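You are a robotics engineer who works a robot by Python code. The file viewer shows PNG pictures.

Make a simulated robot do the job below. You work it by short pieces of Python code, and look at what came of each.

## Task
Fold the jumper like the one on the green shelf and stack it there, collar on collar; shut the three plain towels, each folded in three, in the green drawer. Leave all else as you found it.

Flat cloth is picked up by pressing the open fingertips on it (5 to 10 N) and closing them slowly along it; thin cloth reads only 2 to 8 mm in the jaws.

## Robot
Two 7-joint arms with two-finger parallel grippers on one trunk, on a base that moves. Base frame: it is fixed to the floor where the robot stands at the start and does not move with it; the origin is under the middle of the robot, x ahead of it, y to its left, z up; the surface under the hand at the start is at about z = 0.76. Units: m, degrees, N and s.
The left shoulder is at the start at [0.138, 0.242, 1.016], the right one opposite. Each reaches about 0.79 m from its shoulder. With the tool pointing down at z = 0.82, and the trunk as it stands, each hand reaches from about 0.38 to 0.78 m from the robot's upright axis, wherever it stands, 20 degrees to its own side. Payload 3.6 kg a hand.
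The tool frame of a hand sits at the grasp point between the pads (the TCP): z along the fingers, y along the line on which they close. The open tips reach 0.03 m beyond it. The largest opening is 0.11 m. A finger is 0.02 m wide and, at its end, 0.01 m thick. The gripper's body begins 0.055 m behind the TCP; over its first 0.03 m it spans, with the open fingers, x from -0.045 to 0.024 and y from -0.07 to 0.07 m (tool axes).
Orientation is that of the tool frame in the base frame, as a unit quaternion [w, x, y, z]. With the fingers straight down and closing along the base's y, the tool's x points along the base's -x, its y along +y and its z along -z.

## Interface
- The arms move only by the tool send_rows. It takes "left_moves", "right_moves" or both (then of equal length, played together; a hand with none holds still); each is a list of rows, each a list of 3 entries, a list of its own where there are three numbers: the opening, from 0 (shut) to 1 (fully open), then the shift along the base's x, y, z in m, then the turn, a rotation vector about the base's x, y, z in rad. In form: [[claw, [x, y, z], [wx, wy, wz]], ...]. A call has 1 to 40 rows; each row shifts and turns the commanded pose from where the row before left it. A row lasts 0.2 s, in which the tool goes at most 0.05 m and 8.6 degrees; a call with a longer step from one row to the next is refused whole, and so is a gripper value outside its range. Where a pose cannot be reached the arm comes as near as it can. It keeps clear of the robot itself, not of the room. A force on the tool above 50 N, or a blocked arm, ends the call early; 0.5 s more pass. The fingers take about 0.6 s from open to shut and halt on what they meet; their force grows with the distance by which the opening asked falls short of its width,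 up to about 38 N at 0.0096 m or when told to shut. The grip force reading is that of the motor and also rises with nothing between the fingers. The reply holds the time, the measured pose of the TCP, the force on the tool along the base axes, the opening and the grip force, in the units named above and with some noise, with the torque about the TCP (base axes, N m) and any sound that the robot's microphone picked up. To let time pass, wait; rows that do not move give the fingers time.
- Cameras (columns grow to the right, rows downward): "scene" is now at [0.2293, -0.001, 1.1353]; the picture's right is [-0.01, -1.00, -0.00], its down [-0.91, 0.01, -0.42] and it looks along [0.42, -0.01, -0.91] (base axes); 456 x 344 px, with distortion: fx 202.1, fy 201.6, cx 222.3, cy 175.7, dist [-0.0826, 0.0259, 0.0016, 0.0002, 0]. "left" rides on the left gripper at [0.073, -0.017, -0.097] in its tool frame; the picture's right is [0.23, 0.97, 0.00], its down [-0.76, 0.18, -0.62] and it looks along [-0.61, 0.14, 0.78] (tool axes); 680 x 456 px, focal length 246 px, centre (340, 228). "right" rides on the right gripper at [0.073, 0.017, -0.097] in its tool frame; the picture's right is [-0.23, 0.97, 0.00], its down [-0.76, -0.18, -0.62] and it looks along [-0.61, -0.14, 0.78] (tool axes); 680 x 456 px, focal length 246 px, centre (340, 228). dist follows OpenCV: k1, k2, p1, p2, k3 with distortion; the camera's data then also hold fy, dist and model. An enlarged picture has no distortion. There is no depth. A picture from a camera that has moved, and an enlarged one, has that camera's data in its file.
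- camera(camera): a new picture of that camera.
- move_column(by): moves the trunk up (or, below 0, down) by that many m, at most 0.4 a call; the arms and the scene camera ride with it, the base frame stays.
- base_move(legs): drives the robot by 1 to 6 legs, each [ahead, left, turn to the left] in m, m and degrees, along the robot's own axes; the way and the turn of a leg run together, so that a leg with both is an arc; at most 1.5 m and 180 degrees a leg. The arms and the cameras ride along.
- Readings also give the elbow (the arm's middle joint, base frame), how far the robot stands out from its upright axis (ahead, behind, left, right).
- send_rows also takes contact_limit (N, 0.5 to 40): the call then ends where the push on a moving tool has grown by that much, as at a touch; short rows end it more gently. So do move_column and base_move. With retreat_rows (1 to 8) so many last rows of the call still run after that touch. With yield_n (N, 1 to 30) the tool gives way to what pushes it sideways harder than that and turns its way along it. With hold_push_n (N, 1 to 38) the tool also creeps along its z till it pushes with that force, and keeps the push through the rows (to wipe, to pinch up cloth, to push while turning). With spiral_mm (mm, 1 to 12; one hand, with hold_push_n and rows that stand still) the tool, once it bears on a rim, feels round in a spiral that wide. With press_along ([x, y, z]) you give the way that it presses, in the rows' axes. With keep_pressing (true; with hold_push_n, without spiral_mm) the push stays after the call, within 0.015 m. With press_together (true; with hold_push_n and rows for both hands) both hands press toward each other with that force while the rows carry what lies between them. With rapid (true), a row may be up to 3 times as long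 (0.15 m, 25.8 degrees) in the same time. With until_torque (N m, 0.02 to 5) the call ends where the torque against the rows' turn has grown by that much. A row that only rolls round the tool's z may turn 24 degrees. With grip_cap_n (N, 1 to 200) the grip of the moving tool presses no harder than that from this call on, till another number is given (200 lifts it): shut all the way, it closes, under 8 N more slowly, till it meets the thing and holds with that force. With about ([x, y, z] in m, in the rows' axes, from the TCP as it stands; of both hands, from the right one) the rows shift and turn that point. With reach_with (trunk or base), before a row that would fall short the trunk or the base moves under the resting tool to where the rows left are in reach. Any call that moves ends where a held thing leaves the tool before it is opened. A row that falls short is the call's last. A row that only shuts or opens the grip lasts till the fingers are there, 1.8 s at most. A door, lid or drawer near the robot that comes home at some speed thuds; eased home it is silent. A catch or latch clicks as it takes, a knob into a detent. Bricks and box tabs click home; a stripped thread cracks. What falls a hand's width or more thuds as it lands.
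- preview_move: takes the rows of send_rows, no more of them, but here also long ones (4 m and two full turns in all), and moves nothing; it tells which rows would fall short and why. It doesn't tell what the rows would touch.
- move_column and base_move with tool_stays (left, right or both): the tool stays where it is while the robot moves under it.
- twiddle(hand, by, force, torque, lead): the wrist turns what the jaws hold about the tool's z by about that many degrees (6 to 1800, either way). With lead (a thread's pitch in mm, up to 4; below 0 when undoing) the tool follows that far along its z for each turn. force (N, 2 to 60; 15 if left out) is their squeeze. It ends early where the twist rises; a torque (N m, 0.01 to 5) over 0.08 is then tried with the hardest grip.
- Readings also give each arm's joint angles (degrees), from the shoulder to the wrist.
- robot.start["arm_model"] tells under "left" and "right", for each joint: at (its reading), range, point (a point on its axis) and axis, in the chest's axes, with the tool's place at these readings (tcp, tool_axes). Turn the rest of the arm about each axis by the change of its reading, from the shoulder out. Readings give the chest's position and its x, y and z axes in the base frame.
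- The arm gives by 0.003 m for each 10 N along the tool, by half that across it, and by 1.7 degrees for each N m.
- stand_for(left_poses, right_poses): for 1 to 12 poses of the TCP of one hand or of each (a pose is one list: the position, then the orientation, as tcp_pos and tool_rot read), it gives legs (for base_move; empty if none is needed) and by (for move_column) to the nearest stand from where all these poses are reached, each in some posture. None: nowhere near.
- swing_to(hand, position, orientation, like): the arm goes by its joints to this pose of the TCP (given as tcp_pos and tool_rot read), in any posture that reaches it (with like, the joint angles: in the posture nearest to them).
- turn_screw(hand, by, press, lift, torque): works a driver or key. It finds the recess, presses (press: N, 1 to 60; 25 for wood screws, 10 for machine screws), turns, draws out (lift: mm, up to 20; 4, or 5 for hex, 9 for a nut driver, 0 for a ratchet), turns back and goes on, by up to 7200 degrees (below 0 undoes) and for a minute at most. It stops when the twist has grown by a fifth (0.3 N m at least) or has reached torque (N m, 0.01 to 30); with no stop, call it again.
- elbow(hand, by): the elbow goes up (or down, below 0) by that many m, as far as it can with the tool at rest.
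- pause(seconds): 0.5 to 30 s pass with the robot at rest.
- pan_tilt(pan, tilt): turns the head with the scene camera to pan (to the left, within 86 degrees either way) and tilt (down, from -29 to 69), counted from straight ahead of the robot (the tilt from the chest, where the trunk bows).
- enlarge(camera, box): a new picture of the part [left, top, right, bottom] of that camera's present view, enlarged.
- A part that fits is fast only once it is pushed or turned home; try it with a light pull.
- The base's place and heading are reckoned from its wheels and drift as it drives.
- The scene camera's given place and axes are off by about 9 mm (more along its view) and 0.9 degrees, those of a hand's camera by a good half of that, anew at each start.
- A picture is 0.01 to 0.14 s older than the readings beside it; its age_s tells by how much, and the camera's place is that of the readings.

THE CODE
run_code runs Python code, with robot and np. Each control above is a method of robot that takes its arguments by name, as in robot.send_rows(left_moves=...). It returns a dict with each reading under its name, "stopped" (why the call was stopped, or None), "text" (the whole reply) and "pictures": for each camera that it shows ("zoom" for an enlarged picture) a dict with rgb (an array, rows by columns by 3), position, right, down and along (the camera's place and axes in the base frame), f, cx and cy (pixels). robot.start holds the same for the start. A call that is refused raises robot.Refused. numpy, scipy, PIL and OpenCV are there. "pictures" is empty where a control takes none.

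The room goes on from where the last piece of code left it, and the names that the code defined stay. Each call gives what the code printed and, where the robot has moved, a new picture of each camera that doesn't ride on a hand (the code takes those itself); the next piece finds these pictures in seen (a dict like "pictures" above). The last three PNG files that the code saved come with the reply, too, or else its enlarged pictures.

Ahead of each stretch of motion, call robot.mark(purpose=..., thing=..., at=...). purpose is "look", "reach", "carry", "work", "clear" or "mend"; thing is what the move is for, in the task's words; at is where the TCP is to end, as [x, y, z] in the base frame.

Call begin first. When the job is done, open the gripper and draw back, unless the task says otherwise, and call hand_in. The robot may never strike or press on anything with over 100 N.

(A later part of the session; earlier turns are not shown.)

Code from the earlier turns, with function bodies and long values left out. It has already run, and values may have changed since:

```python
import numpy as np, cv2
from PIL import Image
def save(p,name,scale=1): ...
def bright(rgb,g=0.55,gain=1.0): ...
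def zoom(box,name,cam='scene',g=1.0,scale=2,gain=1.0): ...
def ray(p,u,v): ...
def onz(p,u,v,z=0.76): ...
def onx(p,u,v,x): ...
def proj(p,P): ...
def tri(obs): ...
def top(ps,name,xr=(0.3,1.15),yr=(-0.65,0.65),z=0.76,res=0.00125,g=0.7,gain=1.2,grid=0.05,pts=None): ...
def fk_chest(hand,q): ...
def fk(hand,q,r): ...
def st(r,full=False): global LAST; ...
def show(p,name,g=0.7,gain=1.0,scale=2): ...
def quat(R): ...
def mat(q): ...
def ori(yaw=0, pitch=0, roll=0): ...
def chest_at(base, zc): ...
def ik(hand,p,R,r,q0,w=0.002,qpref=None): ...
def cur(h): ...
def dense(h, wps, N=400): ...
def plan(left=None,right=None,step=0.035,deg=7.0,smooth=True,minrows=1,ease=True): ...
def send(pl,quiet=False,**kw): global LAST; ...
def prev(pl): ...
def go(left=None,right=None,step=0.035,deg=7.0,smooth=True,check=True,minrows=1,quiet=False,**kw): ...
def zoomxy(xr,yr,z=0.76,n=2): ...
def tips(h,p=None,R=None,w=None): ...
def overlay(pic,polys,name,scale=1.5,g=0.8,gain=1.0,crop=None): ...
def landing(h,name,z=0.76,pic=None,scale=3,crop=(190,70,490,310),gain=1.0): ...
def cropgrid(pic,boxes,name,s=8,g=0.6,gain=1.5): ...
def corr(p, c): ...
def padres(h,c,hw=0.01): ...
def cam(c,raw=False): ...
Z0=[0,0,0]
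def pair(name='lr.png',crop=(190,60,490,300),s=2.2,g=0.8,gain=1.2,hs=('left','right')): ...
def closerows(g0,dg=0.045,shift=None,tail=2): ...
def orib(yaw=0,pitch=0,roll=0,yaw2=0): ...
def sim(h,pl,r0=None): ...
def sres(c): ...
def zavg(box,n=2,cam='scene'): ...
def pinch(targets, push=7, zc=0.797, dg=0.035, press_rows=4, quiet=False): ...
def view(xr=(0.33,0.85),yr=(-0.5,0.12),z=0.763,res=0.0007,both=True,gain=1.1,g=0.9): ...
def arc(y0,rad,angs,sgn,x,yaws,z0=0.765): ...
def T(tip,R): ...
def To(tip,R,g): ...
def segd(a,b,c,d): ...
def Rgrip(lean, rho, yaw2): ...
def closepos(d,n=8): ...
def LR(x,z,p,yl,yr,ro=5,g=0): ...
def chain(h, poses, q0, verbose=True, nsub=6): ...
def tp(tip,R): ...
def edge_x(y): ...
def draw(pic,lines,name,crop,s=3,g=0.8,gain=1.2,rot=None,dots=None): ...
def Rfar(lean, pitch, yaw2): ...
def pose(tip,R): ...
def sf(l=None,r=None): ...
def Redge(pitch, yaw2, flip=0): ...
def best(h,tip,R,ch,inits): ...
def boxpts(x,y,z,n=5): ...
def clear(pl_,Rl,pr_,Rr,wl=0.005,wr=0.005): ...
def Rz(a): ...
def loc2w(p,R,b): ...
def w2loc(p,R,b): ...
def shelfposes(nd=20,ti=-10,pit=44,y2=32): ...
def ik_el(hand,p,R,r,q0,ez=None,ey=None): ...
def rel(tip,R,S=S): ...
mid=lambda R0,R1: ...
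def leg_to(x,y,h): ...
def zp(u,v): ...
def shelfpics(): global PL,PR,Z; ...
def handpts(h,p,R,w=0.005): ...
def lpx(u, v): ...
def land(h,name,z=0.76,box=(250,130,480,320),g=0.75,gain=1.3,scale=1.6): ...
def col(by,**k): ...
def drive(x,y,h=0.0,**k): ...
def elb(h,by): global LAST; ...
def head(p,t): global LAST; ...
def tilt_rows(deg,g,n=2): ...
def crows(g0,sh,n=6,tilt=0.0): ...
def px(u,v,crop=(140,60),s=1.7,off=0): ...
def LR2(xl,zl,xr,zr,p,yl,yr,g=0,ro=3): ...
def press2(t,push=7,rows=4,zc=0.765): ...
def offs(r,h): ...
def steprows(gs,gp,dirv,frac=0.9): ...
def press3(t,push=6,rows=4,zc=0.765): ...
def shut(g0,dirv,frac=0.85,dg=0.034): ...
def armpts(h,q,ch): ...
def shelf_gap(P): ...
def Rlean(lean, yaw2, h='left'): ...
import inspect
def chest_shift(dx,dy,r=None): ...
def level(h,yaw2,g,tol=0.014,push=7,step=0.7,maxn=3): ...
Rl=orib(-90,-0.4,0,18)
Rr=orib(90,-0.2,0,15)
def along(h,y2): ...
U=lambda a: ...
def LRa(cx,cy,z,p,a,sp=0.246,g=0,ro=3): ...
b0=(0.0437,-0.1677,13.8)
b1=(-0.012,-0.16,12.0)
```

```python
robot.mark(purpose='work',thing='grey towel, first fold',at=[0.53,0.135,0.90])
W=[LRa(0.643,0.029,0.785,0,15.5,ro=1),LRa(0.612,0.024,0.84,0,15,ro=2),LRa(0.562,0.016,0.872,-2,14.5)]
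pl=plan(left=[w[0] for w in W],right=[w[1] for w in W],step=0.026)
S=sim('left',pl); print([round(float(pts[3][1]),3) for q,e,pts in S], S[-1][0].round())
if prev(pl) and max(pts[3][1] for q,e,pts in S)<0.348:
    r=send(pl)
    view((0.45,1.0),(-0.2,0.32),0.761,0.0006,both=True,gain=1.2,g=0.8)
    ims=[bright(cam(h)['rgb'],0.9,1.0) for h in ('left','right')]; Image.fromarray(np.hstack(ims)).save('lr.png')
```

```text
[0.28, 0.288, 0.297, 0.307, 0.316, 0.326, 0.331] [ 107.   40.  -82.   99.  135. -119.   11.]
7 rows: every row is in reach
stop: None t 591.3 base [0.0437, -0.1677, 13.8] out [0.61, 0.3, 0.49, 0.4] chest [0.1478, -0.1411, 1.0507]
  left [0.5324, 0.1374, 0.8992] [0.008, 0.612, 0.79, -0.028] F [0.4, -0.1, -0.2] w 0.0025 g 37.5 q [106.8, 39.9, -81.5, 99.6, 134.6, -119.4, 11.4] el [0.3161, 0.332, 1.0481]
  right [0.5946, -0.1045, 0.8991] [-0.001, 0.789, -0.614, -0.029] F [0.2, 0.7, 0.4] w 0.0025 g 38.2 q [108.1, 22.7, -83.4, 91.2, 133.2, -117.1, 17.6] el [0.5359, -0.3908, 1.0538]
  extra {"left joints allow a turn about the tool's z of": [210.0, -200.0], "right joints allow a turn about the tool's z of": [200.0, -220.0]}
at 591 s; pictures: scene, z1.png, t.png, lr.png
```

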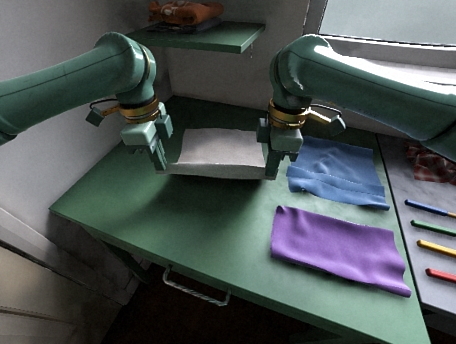

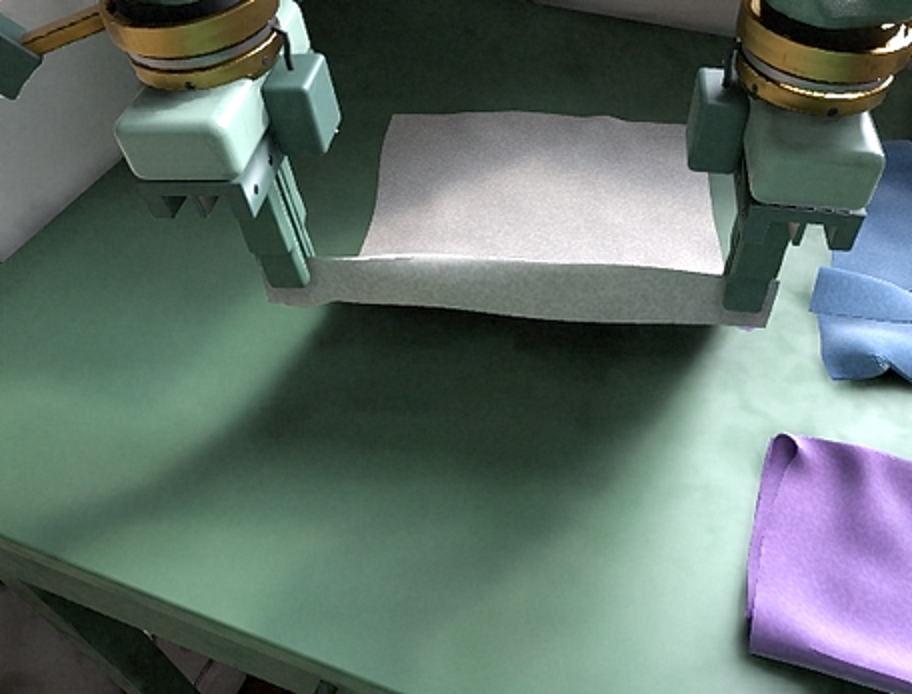

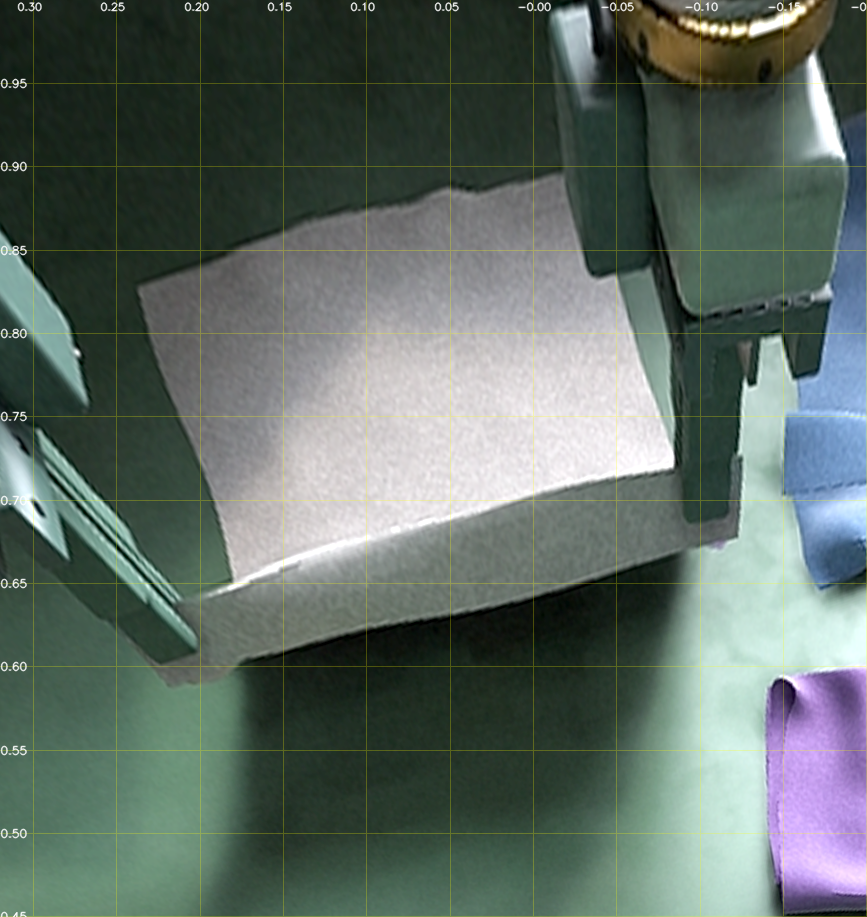

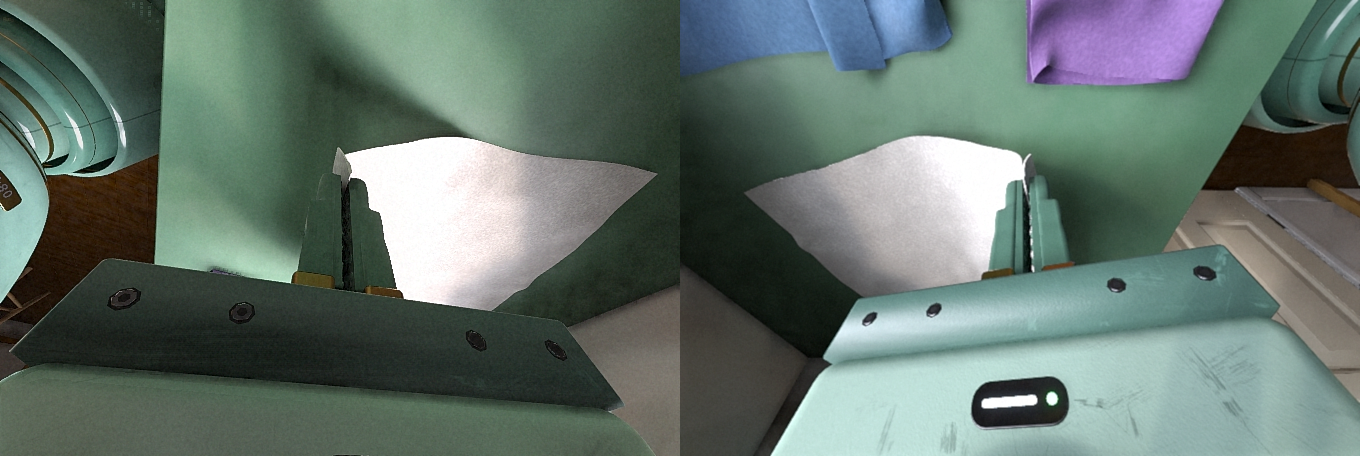

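```python
a=16.0; u=np.array(U(a)); F1c=np.array([0.606,0.028])
def Wg(s,h,p,g=0,ro=4): c=F1c+s*u; return LRa(c[0],c[1],0.76+h,p,a,g=g,ro=ro)
W=[Wg(-0.038,0.088,-4)]
r=go(left=[w[0] for w in W],right=[w[1] for w in W],step=0.02,check=False,quiet=True,minrows=2)
r=robot.base_move(legs=[[0.055,0.002,0]]); st(r)
W=[Wg(0.036,0.066,-9),Wg(0.061,0.038,-15),Wg(0.072,0.013,-18)]
r=go(left=[w[0] for w in W],right=[w[1] for w in W],step=0.022,deg=5)
view((0.5,0.95),(-0.2,0.3),0.762,0.0005,both=True,gain=1.2,g=0.8)
pair('lr.png',crop=(170,60,510,300),s=2.0,g=1.0,gain=0.9)
```

```text
stop: None t 594.4 base [0.0972, -0.1509, 13.7] out [0.63, 0.31, 0.49, 0.4] chest [0.2, -0.1259, 1.051]
  left [0.5894, 0.1538, 0.8773] [0.007, 0.605, 0.795, -0.049] F [0.2, 0.0, -0.1] w 0.0025 g 37.6 q [103.5, 39.5, -81.0, 97.0, 132.9, -117.4, 9.0] el [0.3699, 0.3459, 1.0329]
  right [0.6579, -0.0874, 0.8773] [0.005, 0.798, -0.6, -0.046] F [0.1, 0.3, 0.3] w 0.0025 g 38.0 q [104.5, 21.8, -82.3, 87.0, 131.2, -116.4, 11.9] el [0.588, -0.3709, 1.0352]
6 rows: every row is in reach
stop: None t 596.9 base [0.0971, -0.151, 13.7] out [0.74, 0.31, 0.41, 0.3] chest [0.2001, -0.126, 1.051]
  left [0.6505, 0.1696, 0.8025] [-0.064, 0.598, 0.786, -0.144] F [0.5, 0.3, 0.2] w 0.0025 g 37.7 q [97.1, 23.2, -82.4, 58.8, 137.7, -124.2, -8.6] el [0.4241, 0.2771, 0.9971]
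  right [0.7192, -0.0709, 0.8015] [0.103, 0.791, -0.59, -0.122] F [0.1, 0.5, 0.5] w 0.0025 g 38.0 q [97.9, 3.1, -81.8, 40.2, 135.5, -124.9, -11.3] el [0.5731, -0.271, 0.9989]
  extra {"left joints allow a turn about the tool's z of": [190.0, -200.0], "right joints allow a turn about the tool's z of": [200.0, -180.0]}
at 597 s; pictures: scene, z1.png, t.png, lr.png
```

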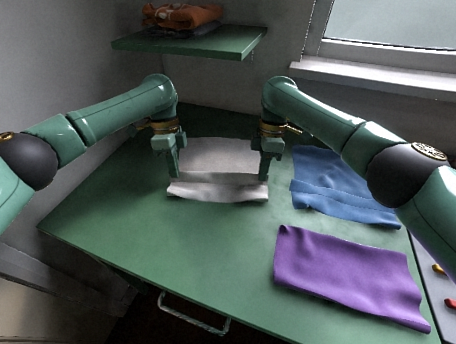

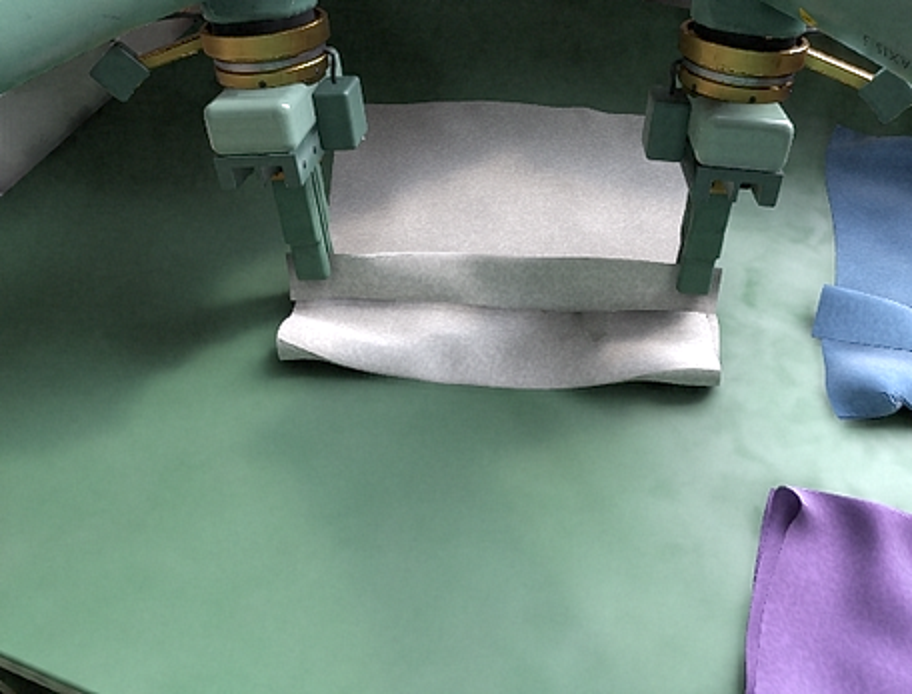

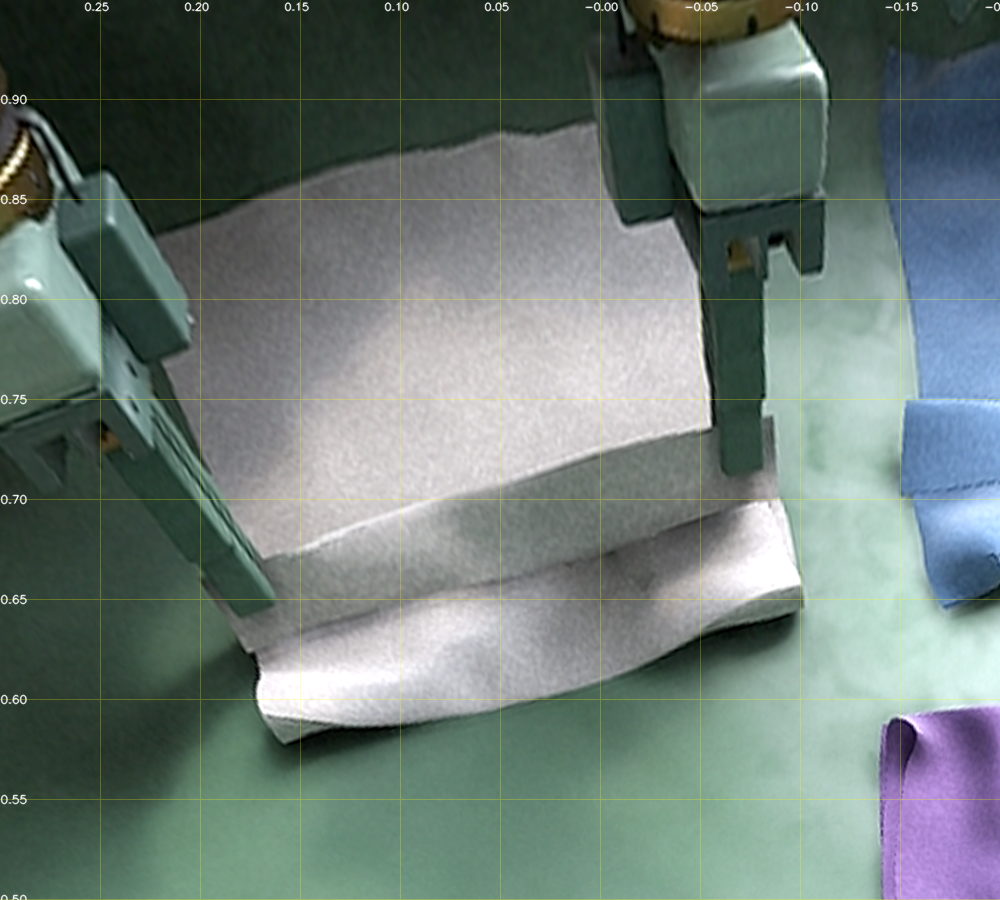

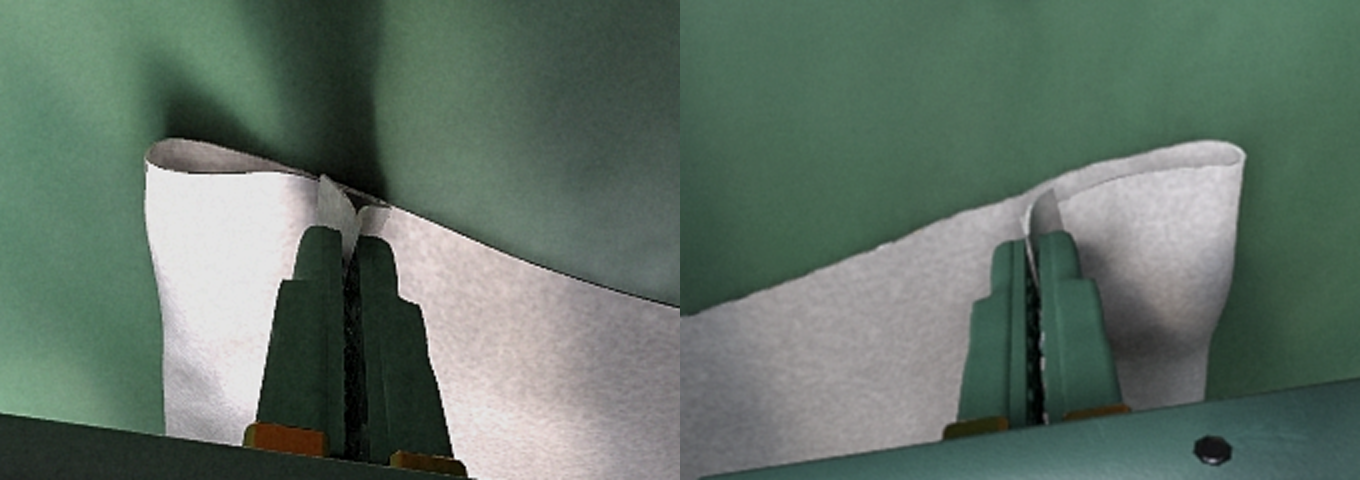

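```python
robot.mark(purpose='clear',thing='grey towel',at=[0.655,0.17,0.86])
r=send({'left_moves':[[0.2,Z0,Z0]]*2,'right_moves':[[0.2,Z0,Z0]]*2},quiet=True)
W=[Wg(0.092,0.015,-16,g=0.2),Wg(0.103,0.028,-11,g=0.2),Wg(0.093,0.075,4,g=0.2,ro=2)]
r=go(left=[w[0] for w in W],right=[w[1] for w in W],step=0.02,deg=5.5)
ims=[bright(cam(h)['rgb'],0.55,1.3) for h in ('left','right')]; Image.fromarray(np.hstack(ims)).save('lr.png')
view((0.5,0.95),(-0.2,0.3),0.762,0.0005,both=False,gain=1.2,g=0.8)
```

```text
6 rows: every row is in reach
stop: None t 599.4 base [0.0971, -0.151, 13.7] out [0.69, 0.31, 0.46, 0.36] chest [0.2001, -0.1258, 1.0509]
  left [0.6599, 0.1725, 0.8651] [0.034, 0.602, 0.798, 0.016] F [0.4, 0.0, -0.1] w 0.0224 g 0.0 q [101.6, 32.6, -79.6, 82.8, 120.1, -113.6, -1.1] el [0.3961, 0.3189, 1.0241]
  right [0.7276, -0.0658, 0.8657] [-0.035, 0.797, -0.602, 0.008] F [0.0, 0.5, 0.5] w 0.0224 g 0.1 q [104.0, 14.7, -82.5, 70.7, 119.3, -111.8, -0.3] el [0.587, -0.333, 1.032]
  extra {"left joints allow a turn about the tool's z of": [190.0, -200.0], "right joints allow a turn about the tool's z of": [210.0, -190.0]}
at 599 s; pictures: scene, lr.png, t.png
```

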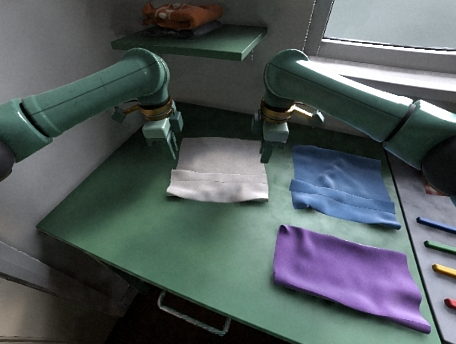

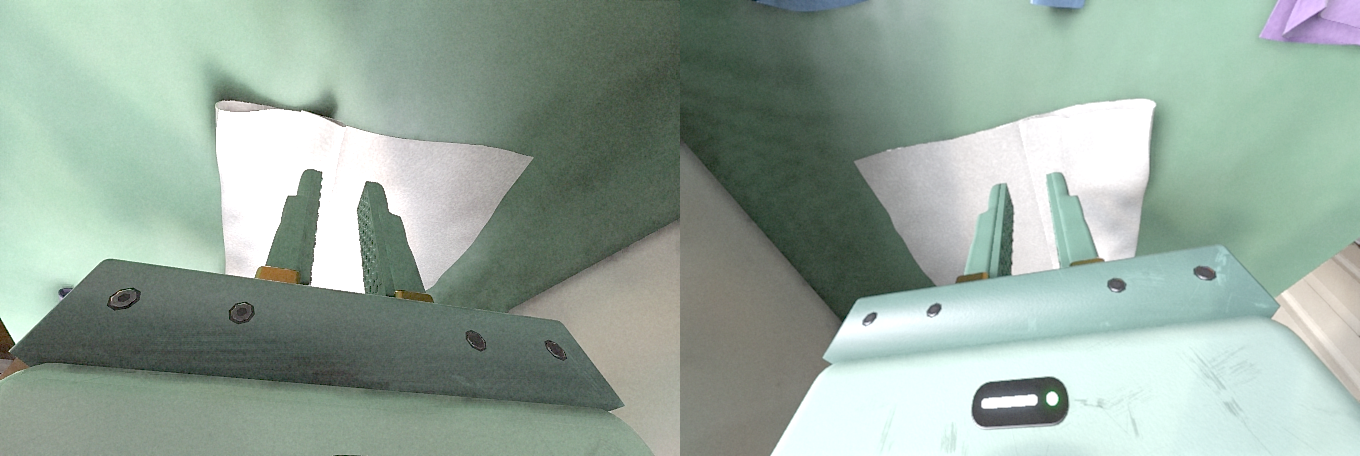

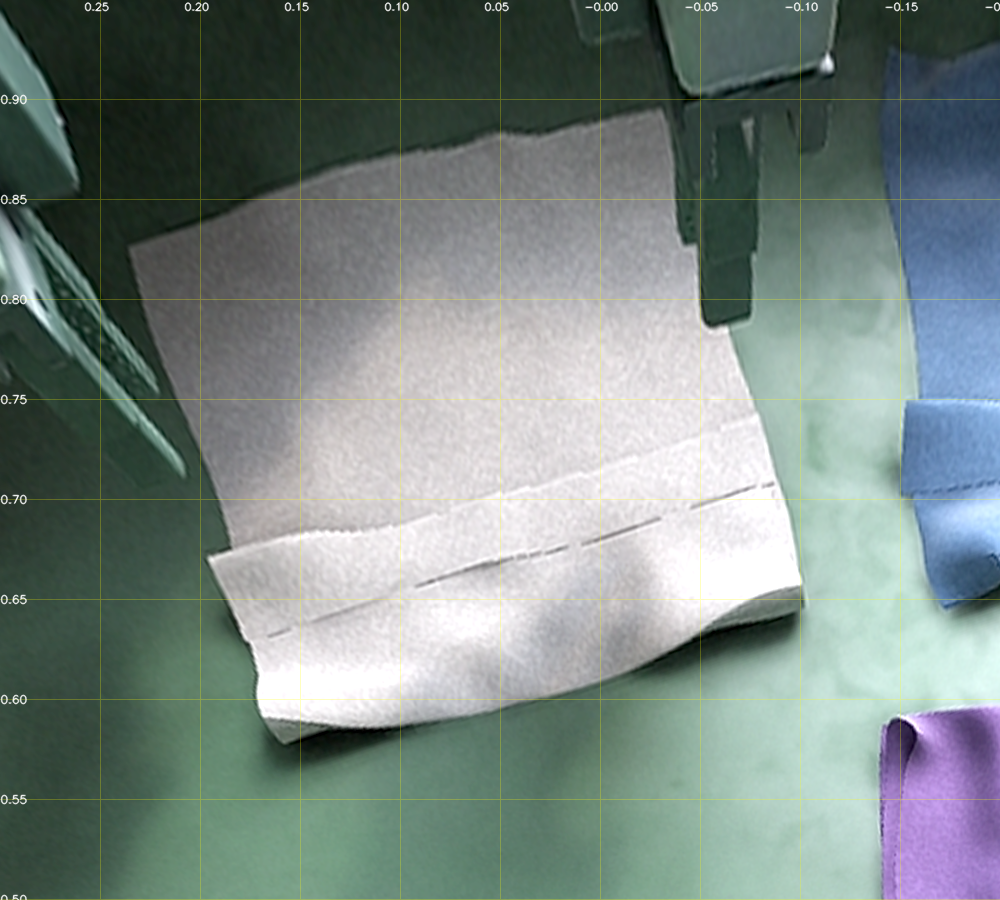

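```python
robot.mark(purpose='look',thing='floor behind the robot, before backing up to the green drawer',at=[0.66,0.17,0.865])
head(-86,55); p=cam('scene'); show(p,'s.png',0.5,1.4,2.4)
top([p],'t.png',xr=(-1.4,0.6),yr=(-1.5,0.5),z=0.0,res=0.0025,g=0.5,gain=1.5,grid=0.2)
```

```text
at 601 s; pictures: scene, s.png, t.png
```

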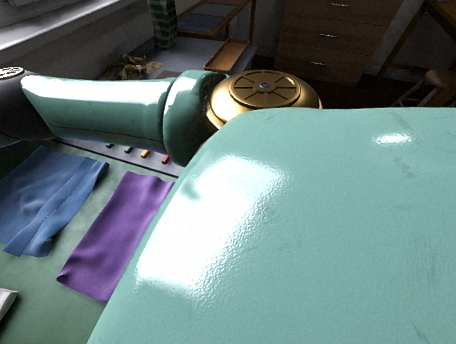

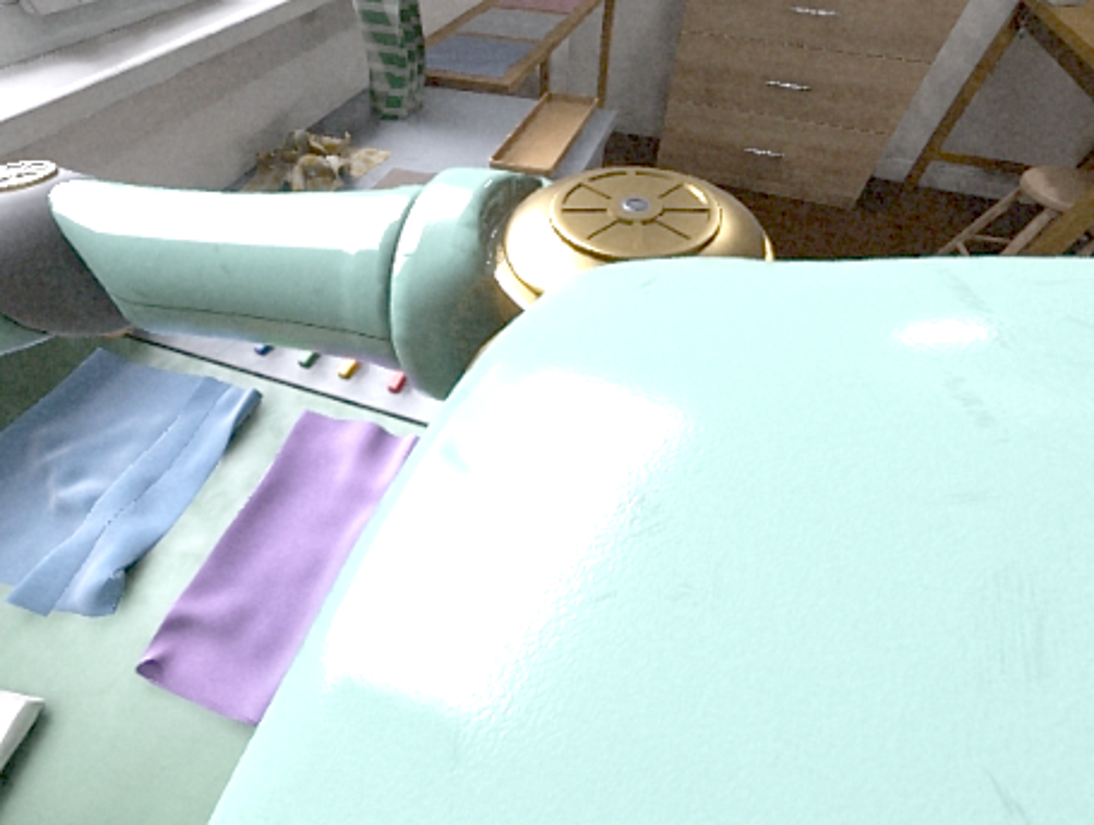

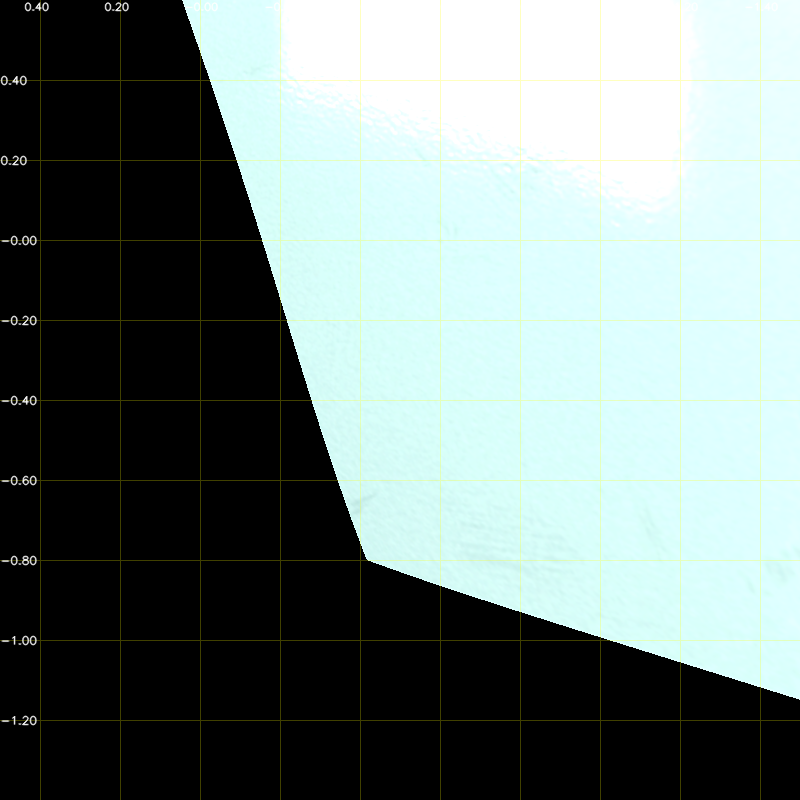

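```python
print(onz(p,(905/2.4,190/2.4),0.0),onz(p,(935/2.4,255/2.4),0.0))
robot.mark(purpose='reach',thing='green drawer, handle',at=[0.35,-0.022,0.68])
head(8,38)
r=drive(-0.24,-0.17,0)
p=cam('scene'); show(p,'s.png',0.6,1.3,2.4)
ims=[bright(cam(h)['rgb'],0.55,1.3) for h in ('left','right')]; Image.fromarray(np.hstack(ims)).save('lr.png')
```

```text
Traceback (most recent call last):
  File "code201", line 1, in <module>
    print(onz(p,(905/2.4,190/2.4),0.0),onz(p,(935/2.4,255/2.4),0.0))
          ~~~^^^^^^^^^^^^^^^^^^^^^^^^^
  File "code6", line 12, in onz
    o,d=ray(p,u,v); return o+d*(z-o[2])/d[2]
        ~~~^^^^^^^
  File "code6", line 6, in ray
    x,y=cv2.undistortPoints(np.array([[[u,v]]],float),K,np.array(p['dist'],float))[0,0]
                            ~~~~~~~~^^^^^^^^^^^^^^^^^
ValueError: setting an array element with a sequence. The requested array has an inhomogeneous shape after 3 dimensions. The detected shape was (1, 1, 2) + inhomogeneous part.
at 601 s; pictures: none, as the robot has not moved
```

```python
print(onz(p,905/2.4,190/2.4,0.0),onz(p,935/2.4,255/2.4,0.0))
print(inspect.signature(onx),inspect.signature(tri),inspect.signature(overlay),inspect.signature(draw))
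robot.mark(purpose='reach',thing='green drawer, handle',at=[0.35,-0.022,0.68])
head(8,38)
r=drive(-0.24,-0.17,0)
p=cam('scene'); show(p,'s.png',0.6,1.3,2.4)
ims=[bright(cam(h)['rgb'],0.55,1.3) for h in ('left','right')]; Image.fromarray(np.hstack(ims)).save('lr.png')
```

```text
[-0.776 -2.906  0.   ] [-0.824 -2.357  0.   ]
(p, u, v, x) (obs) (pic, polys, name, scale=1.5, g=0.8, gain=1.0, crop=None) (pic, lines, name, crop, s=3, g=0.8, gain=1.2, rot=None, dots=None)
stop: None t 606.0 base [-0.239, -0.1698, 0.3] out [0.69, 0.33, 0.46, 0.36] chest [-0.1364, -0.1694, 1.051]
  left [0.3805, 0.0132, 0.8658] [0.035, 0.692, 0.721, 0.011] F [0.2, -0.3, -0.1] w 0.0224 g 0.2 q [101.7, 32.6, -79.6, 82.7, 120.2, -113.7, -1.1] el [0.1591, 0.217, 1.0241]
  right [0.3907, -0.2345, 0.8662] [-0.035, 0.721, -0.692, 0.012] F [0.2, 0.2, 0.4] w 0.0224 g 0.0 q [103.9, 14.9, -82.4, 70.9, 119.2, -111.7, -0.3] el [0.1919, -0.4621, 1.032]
at 606 s; pictures: scene, s.png, lr.png
```

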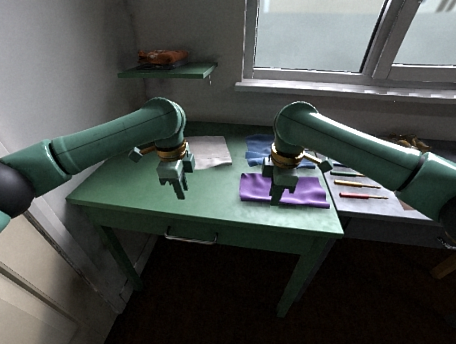

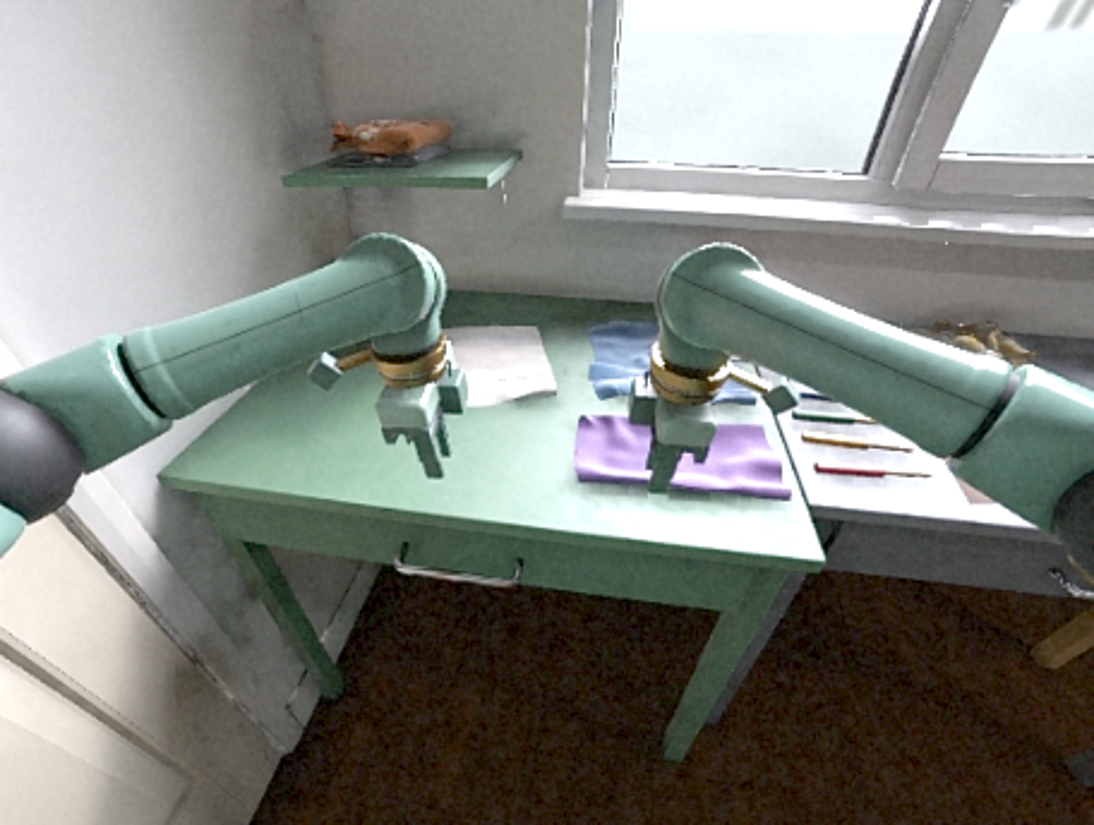

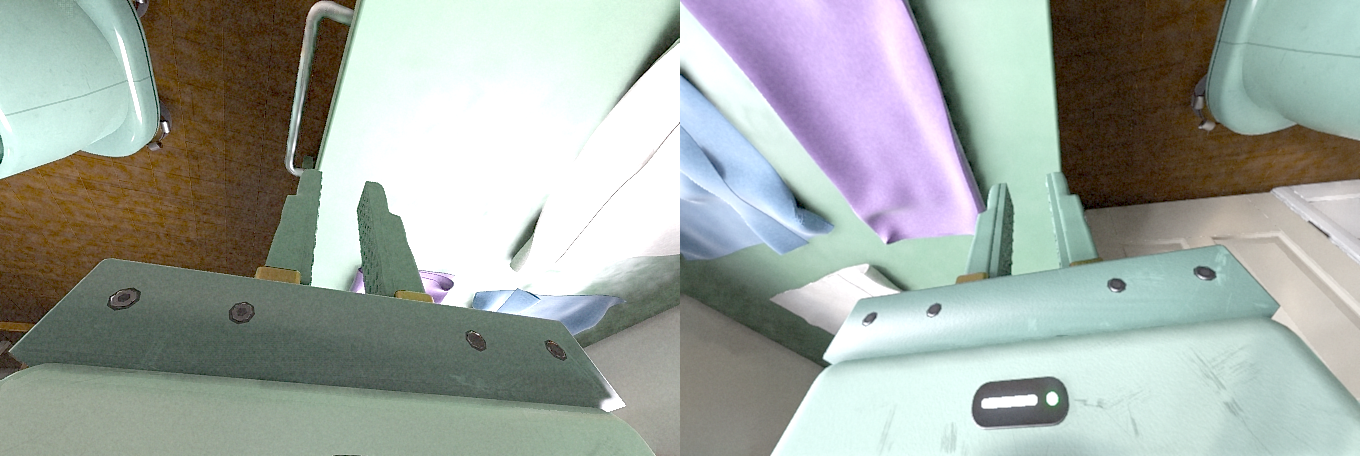

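```python
Zs=zavg([60,190,350,280],4); Zh=zavg([150,215,235,260],4); Zl=zavg([240,0,400,200],2,'left')
show(Zs,'a.png',0.55,1.8,1.4); show(Zh,'b.png',0.55,1.6,1.2); show(Zl,'c.png',0.7,1.2,1.0)
print(Zs['rgb'].shape,Zh['rgb'].shape,Zl['rgb'].shape)
```

```text
(347, 456, 3) (347, 456, 3) (456, 680, 3)
at 606 s; pictures: a.png, b.png, c.png
```

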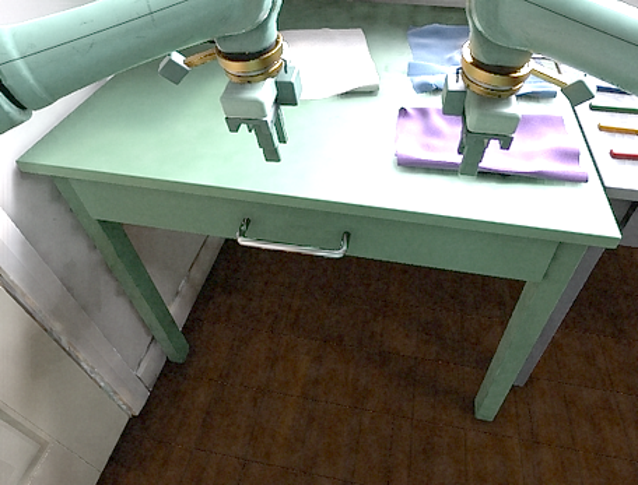

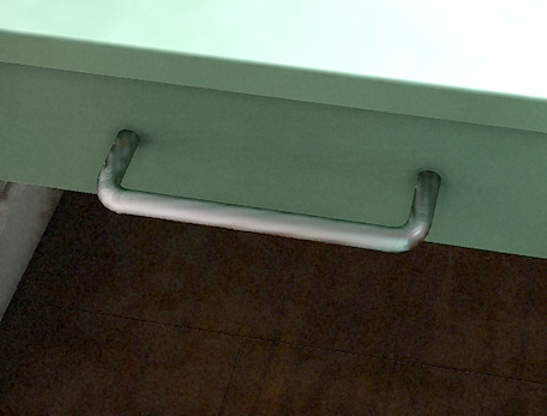

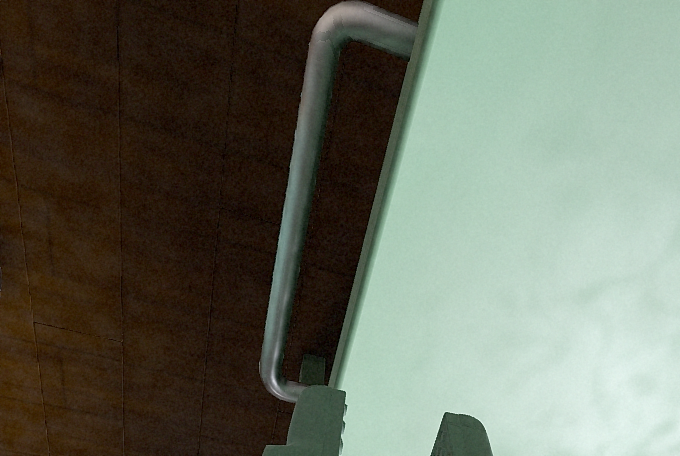

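```python
hl=tri([(Zh,108/1.2,198/1.2),(Zl,331,18)]); hr=tri([(Zh,410/1.2,241/1.2),(Zl,269,388)])
print(hl,hr)
hl=np.array(hl[0] if isinstance(hl,tuple) else hl); hr=np.array(hr[0] if isinstance(hr,tuple) else hr)
zh=(hl[2]+hr[2])/2
print('roots',onz(Zh,128/1.2,137/1.2,zh),onz(Zh,429/1.2,179/1.2,zh))
xf=(onz(Zh,128/1.2,137/1.2,zh)[0]+onz(Zh,429/1.2,179/1.2,zh)[0])/2
print('bottom edge',onx(Zh,0,181/1.2,xf),onx(Zh,546/1.2,261/1.2,xf))
print('front corners',onx(Zs,97/1.4,220/1.4,xf),onx(Zs,541/1.4,282/1.4,xf),onx(Zs,559/1.4,243/1.4,xf))
print('table edge',onz(Zh,0,31/1.2,0.76),onz(Zh,546/1.2,100/1.2,0.76),onz(Zl,440,0,0.76),onz(Zl,339,385,0.76))
```

```text
(array([0.352, 0.082, 0.667]), [0.0007, 0.0007]) (array([ 0.349, -0.075,  0.669]), [0.0003, 0.0003])
roots [0.389 0.084 0.668] [ 0.386 -0.077  0.668]
bottom edge [0.388 0.168 0.615] [ 0.388 -0.139  0.607]
front corners [0.388 0.366 0.618] [ 0.388 -0.38   0.607] [ 0.388 -0.379  0.707]
table edge [0.373 0.126 0.76 ] [ 0.37  -0.136  0.76 ] [0.379 0.093 0.76 ] [ 0.377 -0.017  0.76 ]
at 606 s; pictures: none, as the robot has not moved
```

```python
r=drive(-0.40,-0.17,0)
Rh=orib(-90,60,0); bar=np.array([0.350,0.003,0.668]); zt=Rh[:,2]
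L=[(np.array([0.245,0.008,0.775]),orib(-90,38,0),0.3),(bar-0.055*zt,Rh,0.36)]
pl=plan(left=L,step=0.035,deg=7.5)
S=sim('left',pl); print([np.round(pts[3],2) for q,e,pts in S][::3], S[-1][0].round())
if prev(pl):
    r=send(pl)
    Zl2=cam('left'); show(Zl2,'l.png',0.6,1.3,1.5)
    Zs=zavg([150,150,300,260],3); show(Zs,'a.png',0.55,1.6,1.6)
```

```text
stop: None t 607.5 base [-0.4081, -0.1715, 0.2] out [0.69, 0.3, 0.46, 0.36] chest [-0.2969, -0.1696, 1.0506]
  left [0.22, 0.011, 0.8636] [0.034, 0.693, 0.72, 0.011] F [0.8, -0.2, -0.5] w 0.0224 g 0.0 q [101.7, 32.6, -79.6, 82.8, 120.2, -113.7, -1.1] el [-0.002, 0.2159, 1.0241]
  right [0.2293, -0.2372, 0.8643] [-0.035, 0.72, -0.693, 0.012] F [0.3, 0.1, 0.1] w 0.0224 g 0.1 q [103.9, 14.9, -82.4, 70.9, 119.2, -111.7, -0.3] el [0.0278, -0.464, 1.0309]
[array([-0.  ,  0.22,  1.02]), array([-0.03,  0.24,  0.97]), array([-0.04,  0.23,  0.91])] [ 72.  31. -84.  82.  13. -59.  12.]
9 rows: every row is in reach
stop: None t 610.1 base [-0.4078, -0.1715, 0.2] out [0.75, 0.3, 0.45, 0.36] chest [-0.2979, -0.1698, 1.051]
  left [0.3011, 0.003, 0.6962] [0.355, 0.613, 0.612, 0.352] F [0.0, -0.2, 0.0] w 0.0395 g 0.0 q [70.3, 30.8, -81.4, 81.9, 12.6, -58.9, 10.4] el [-0.0511, 0.207, 0.8791]
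  right [0.2283, -0.2372, 0.8649] [-0.035, 0.72, -0.693, 0.012] F [0.0, 0.5, 0.4] w 0.0224 g 0.0 q [103.8, 14.9, -82.4, 71.0, 119.1, -111.6, -0.3] el [0.029, -0.4638, 1.031]
  extra {"left joints allow a turn about the tool's z of": [230.0, -230.0]}
at 610 s; pictures: scene, l.png, a.png
```

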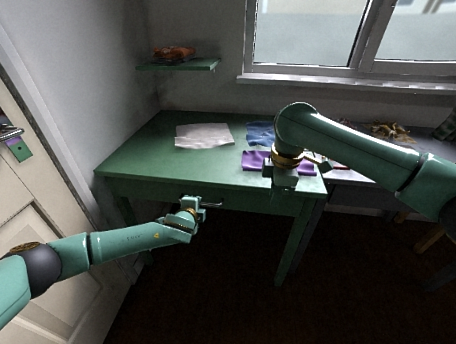

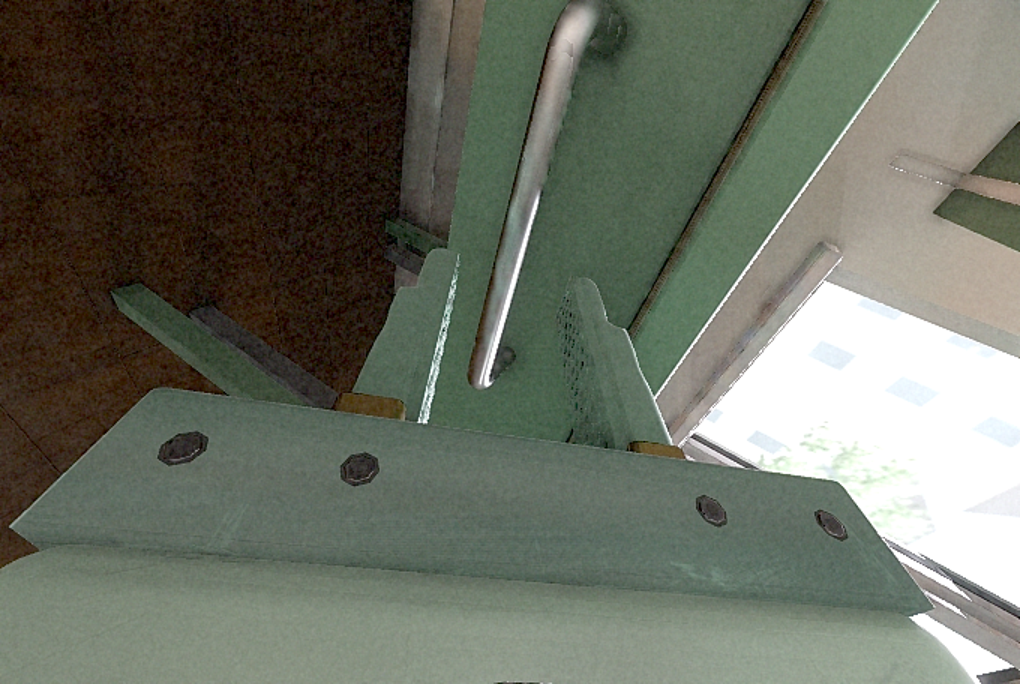

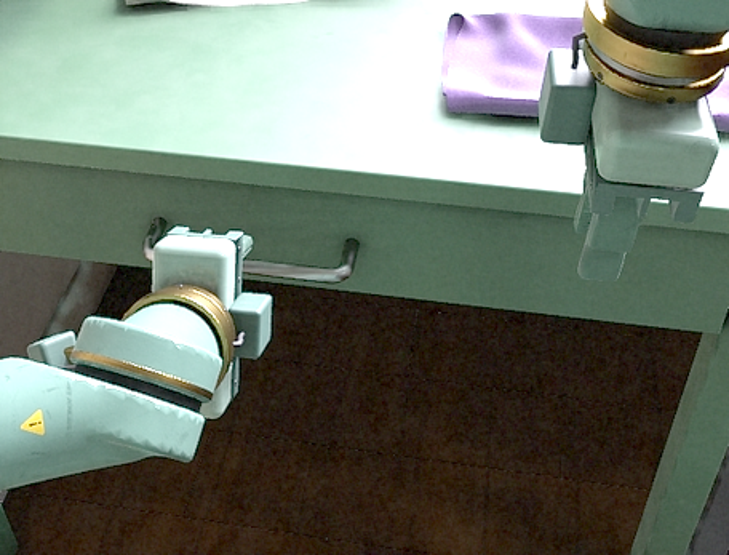

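```python
print(tri([(Zl2,482/1.5,381/1.5),(Zs,343/1.6,274/1.6)]))
print(tri([(Zl2,482/1.5,381/1.5),(Zl,269,388)]), tri([(Zl2,578/1.5,12/1.5),(Zl,331,18)]))
for uv in [(482,381),(578,12)]: print(onx(Zl2,uv[0]/1.5,uv[1]/1.5,0.350))
print('root',onx(Zl2,503/1.5,355/1.5,0.388),'front top',onx(Zl2,720/1.5,175/1.5,0.388),'front bottom',onx(Zl2,465/1.5,140/1.5,0.388),'table edge',onx(Zl2,800/1.5,190/1.5,0.377))
```

```text
(array([ 0.35 , -0.074,  0.671]), [0.0001, 0.0001])
(array([ 0.349, -0.074,  0.671]), [0.0005, 0.0005]) (array([0.352, 0.082, 0.671]), [0.0003, 0.0003])
[ 0.35  -0.073  0.671]
[0.35  0.082 0.672]
root [ 0.388 -0.083  0.664] front top [0.388 0.05  0.729] front bottom [0.388 0.029 0.614] table edge [0.377 0.055 0.753]
at 610 s; pictures: none, as the robot has not moved
```

```python
bar=np.array([0.350,0.003,0.671])
r=go(left=[(bar-0.011*zt,Rh,0.3)],step=0.018,check=False,quiet=True); print(r['left_tcp_pos'],r['left_wrist_force'])
r=send({'left_moves':[[0.0,Z0,Z0]]*2},quiet=True); print(r['left_width'],r['left_grasp_force'],r['left_wrist_force'])
P_shut=np.array(r['left_tcp_pos'])
if 0.006<r['left_width']<0.02:
    robot.mark(purpose='work',thing='green drawer, pulled open',at=[0.08,0.003,0.677])
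    r=send({'left_moves':[[0.0,[-s,0,0],Z0] for s in (0.005,0.012,0.02,0.024,0.024,0.024,0.024,0.022,0.015)]},yield_n=6)
    print(r['text'][:300])
```

```text
[0.3402, 0.0036, 0.6763] [0.1, -0.3, 0.2]
0.0118 37.7 [-2.5, -0.3, 0.2]
stop: None t 614.3 base [-0.4078, -0.1714, 0.2] out [0.69, 0.3, 0.49, 0.36] chest [-0.2976, -0.1694, 1.0509]
  left [0.1723, 0.0057, 0.6751] [0.35, 0.614, 0.611, 0.358] F [6.3, 3.2, 0.1] w 0.0118 g 38.2 q [52.9, 40.3, -76.7, 107.4, 4.3, -76.7, 18.1] el [-0.125, 0.2521, 0.841]
  right [0.2289, -0.2367, 0.8644] [-0.035, 0.72, -0.693, 0.012] F [0.1, 0.4, 0.2] w 0.0224 g 0.1 q [103.8, 14.9, -82.4, 70.9, 119.1, -111.6, -0.4] el [0.029, -0.4638, 1.031]
  extra {"left joints allow a turn about the tool's z of": [250.0, -210.0]}
time: 614.3
left_tcp_pos: [0.1723, 0.0057, 0.6751]
left_tool_rot: [0.35, 0.614, 0.611, 0.358]
left_wrist_force: [6.3, 3.2, 0.1]
left_torque: [0.51, 0.01, 0.02]
left_width: 0.0118
left_grasp_force: 38.2
left_joint angles: [52.9, 40.3, -76.7, 107.4, 4.3, -76.7, 18.1]
left_elbow: [-0.125, 0.2521, 0.841
at 614 s; pictures: scene
```

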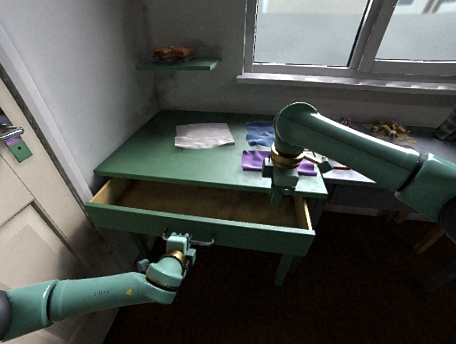

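```python
Zd=zavg([80,150,330,280],4); show(Zd,'a.png',0.55,1.6,2.4)
pr_=cam('right'); show(pr_,'r.png',0.55,1.4,1.5)
print({k:(v if k not in('pictures','text','arm_model') else '...') for k,v in robot.start.items()})
```

```text
{'stopped': None, 'text': '...', 'time': 0.0, 'left_tcp_pos': [0.3307, 0.1119, 0.7608], 'left_tool_rot': [-0.004, -0.001, 1.0, 0.003], 'left_wrist_force': [0.0, 0.0, 0.0], 'left_torque': [0.0, 0.0, 0.0], 'left_width': 0.11, 'left_grasp_force': 0.0, 'left_joint angles': [126.4, 24.6, -122.3, 143.8, 100.3, -74.2, 138.0], 'left_elbow': [0.4228, 0.3491, 1.088], 'right_tcp_pos': [0.4737, -0.2462, 0.8065], 'right_tool_rot': [-0.004, -0.004, 1.0, -0.001], 'right_wrist_force': [0.0, 0.0, 0.0], 'right_torque': [0.0, 0.0, 0.0], 'right_width': 0.11, 'right_grasp_force': 0.0, 'right_joint angles': [103.8, 58.7, -87.4, 123.2, -128.5, 109.6, -151.3], 'right_elbow': [0.324, -0.493, 1.0], 'trunk travel left (down, up)': [-0.136, 0.627], 'robot x, y, heading': [0.0024, -0.0007, -0.1], 'stands out': [0.53, 0.27, 0.42, 0.56], 'chest position': [0.1196, -0.0002, 1.0229], 'chest axes': [[0.9436, 0.0, -0.3311], [0.0, 1.0, 0.0001], [0.3311, -0.0001, 0.9436]], 'head pan, tilt': [-0.8, 65.4], 'pictures': '...', 'arm_model': '...'}
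at 614 s; pictures: a.png, r.png
```

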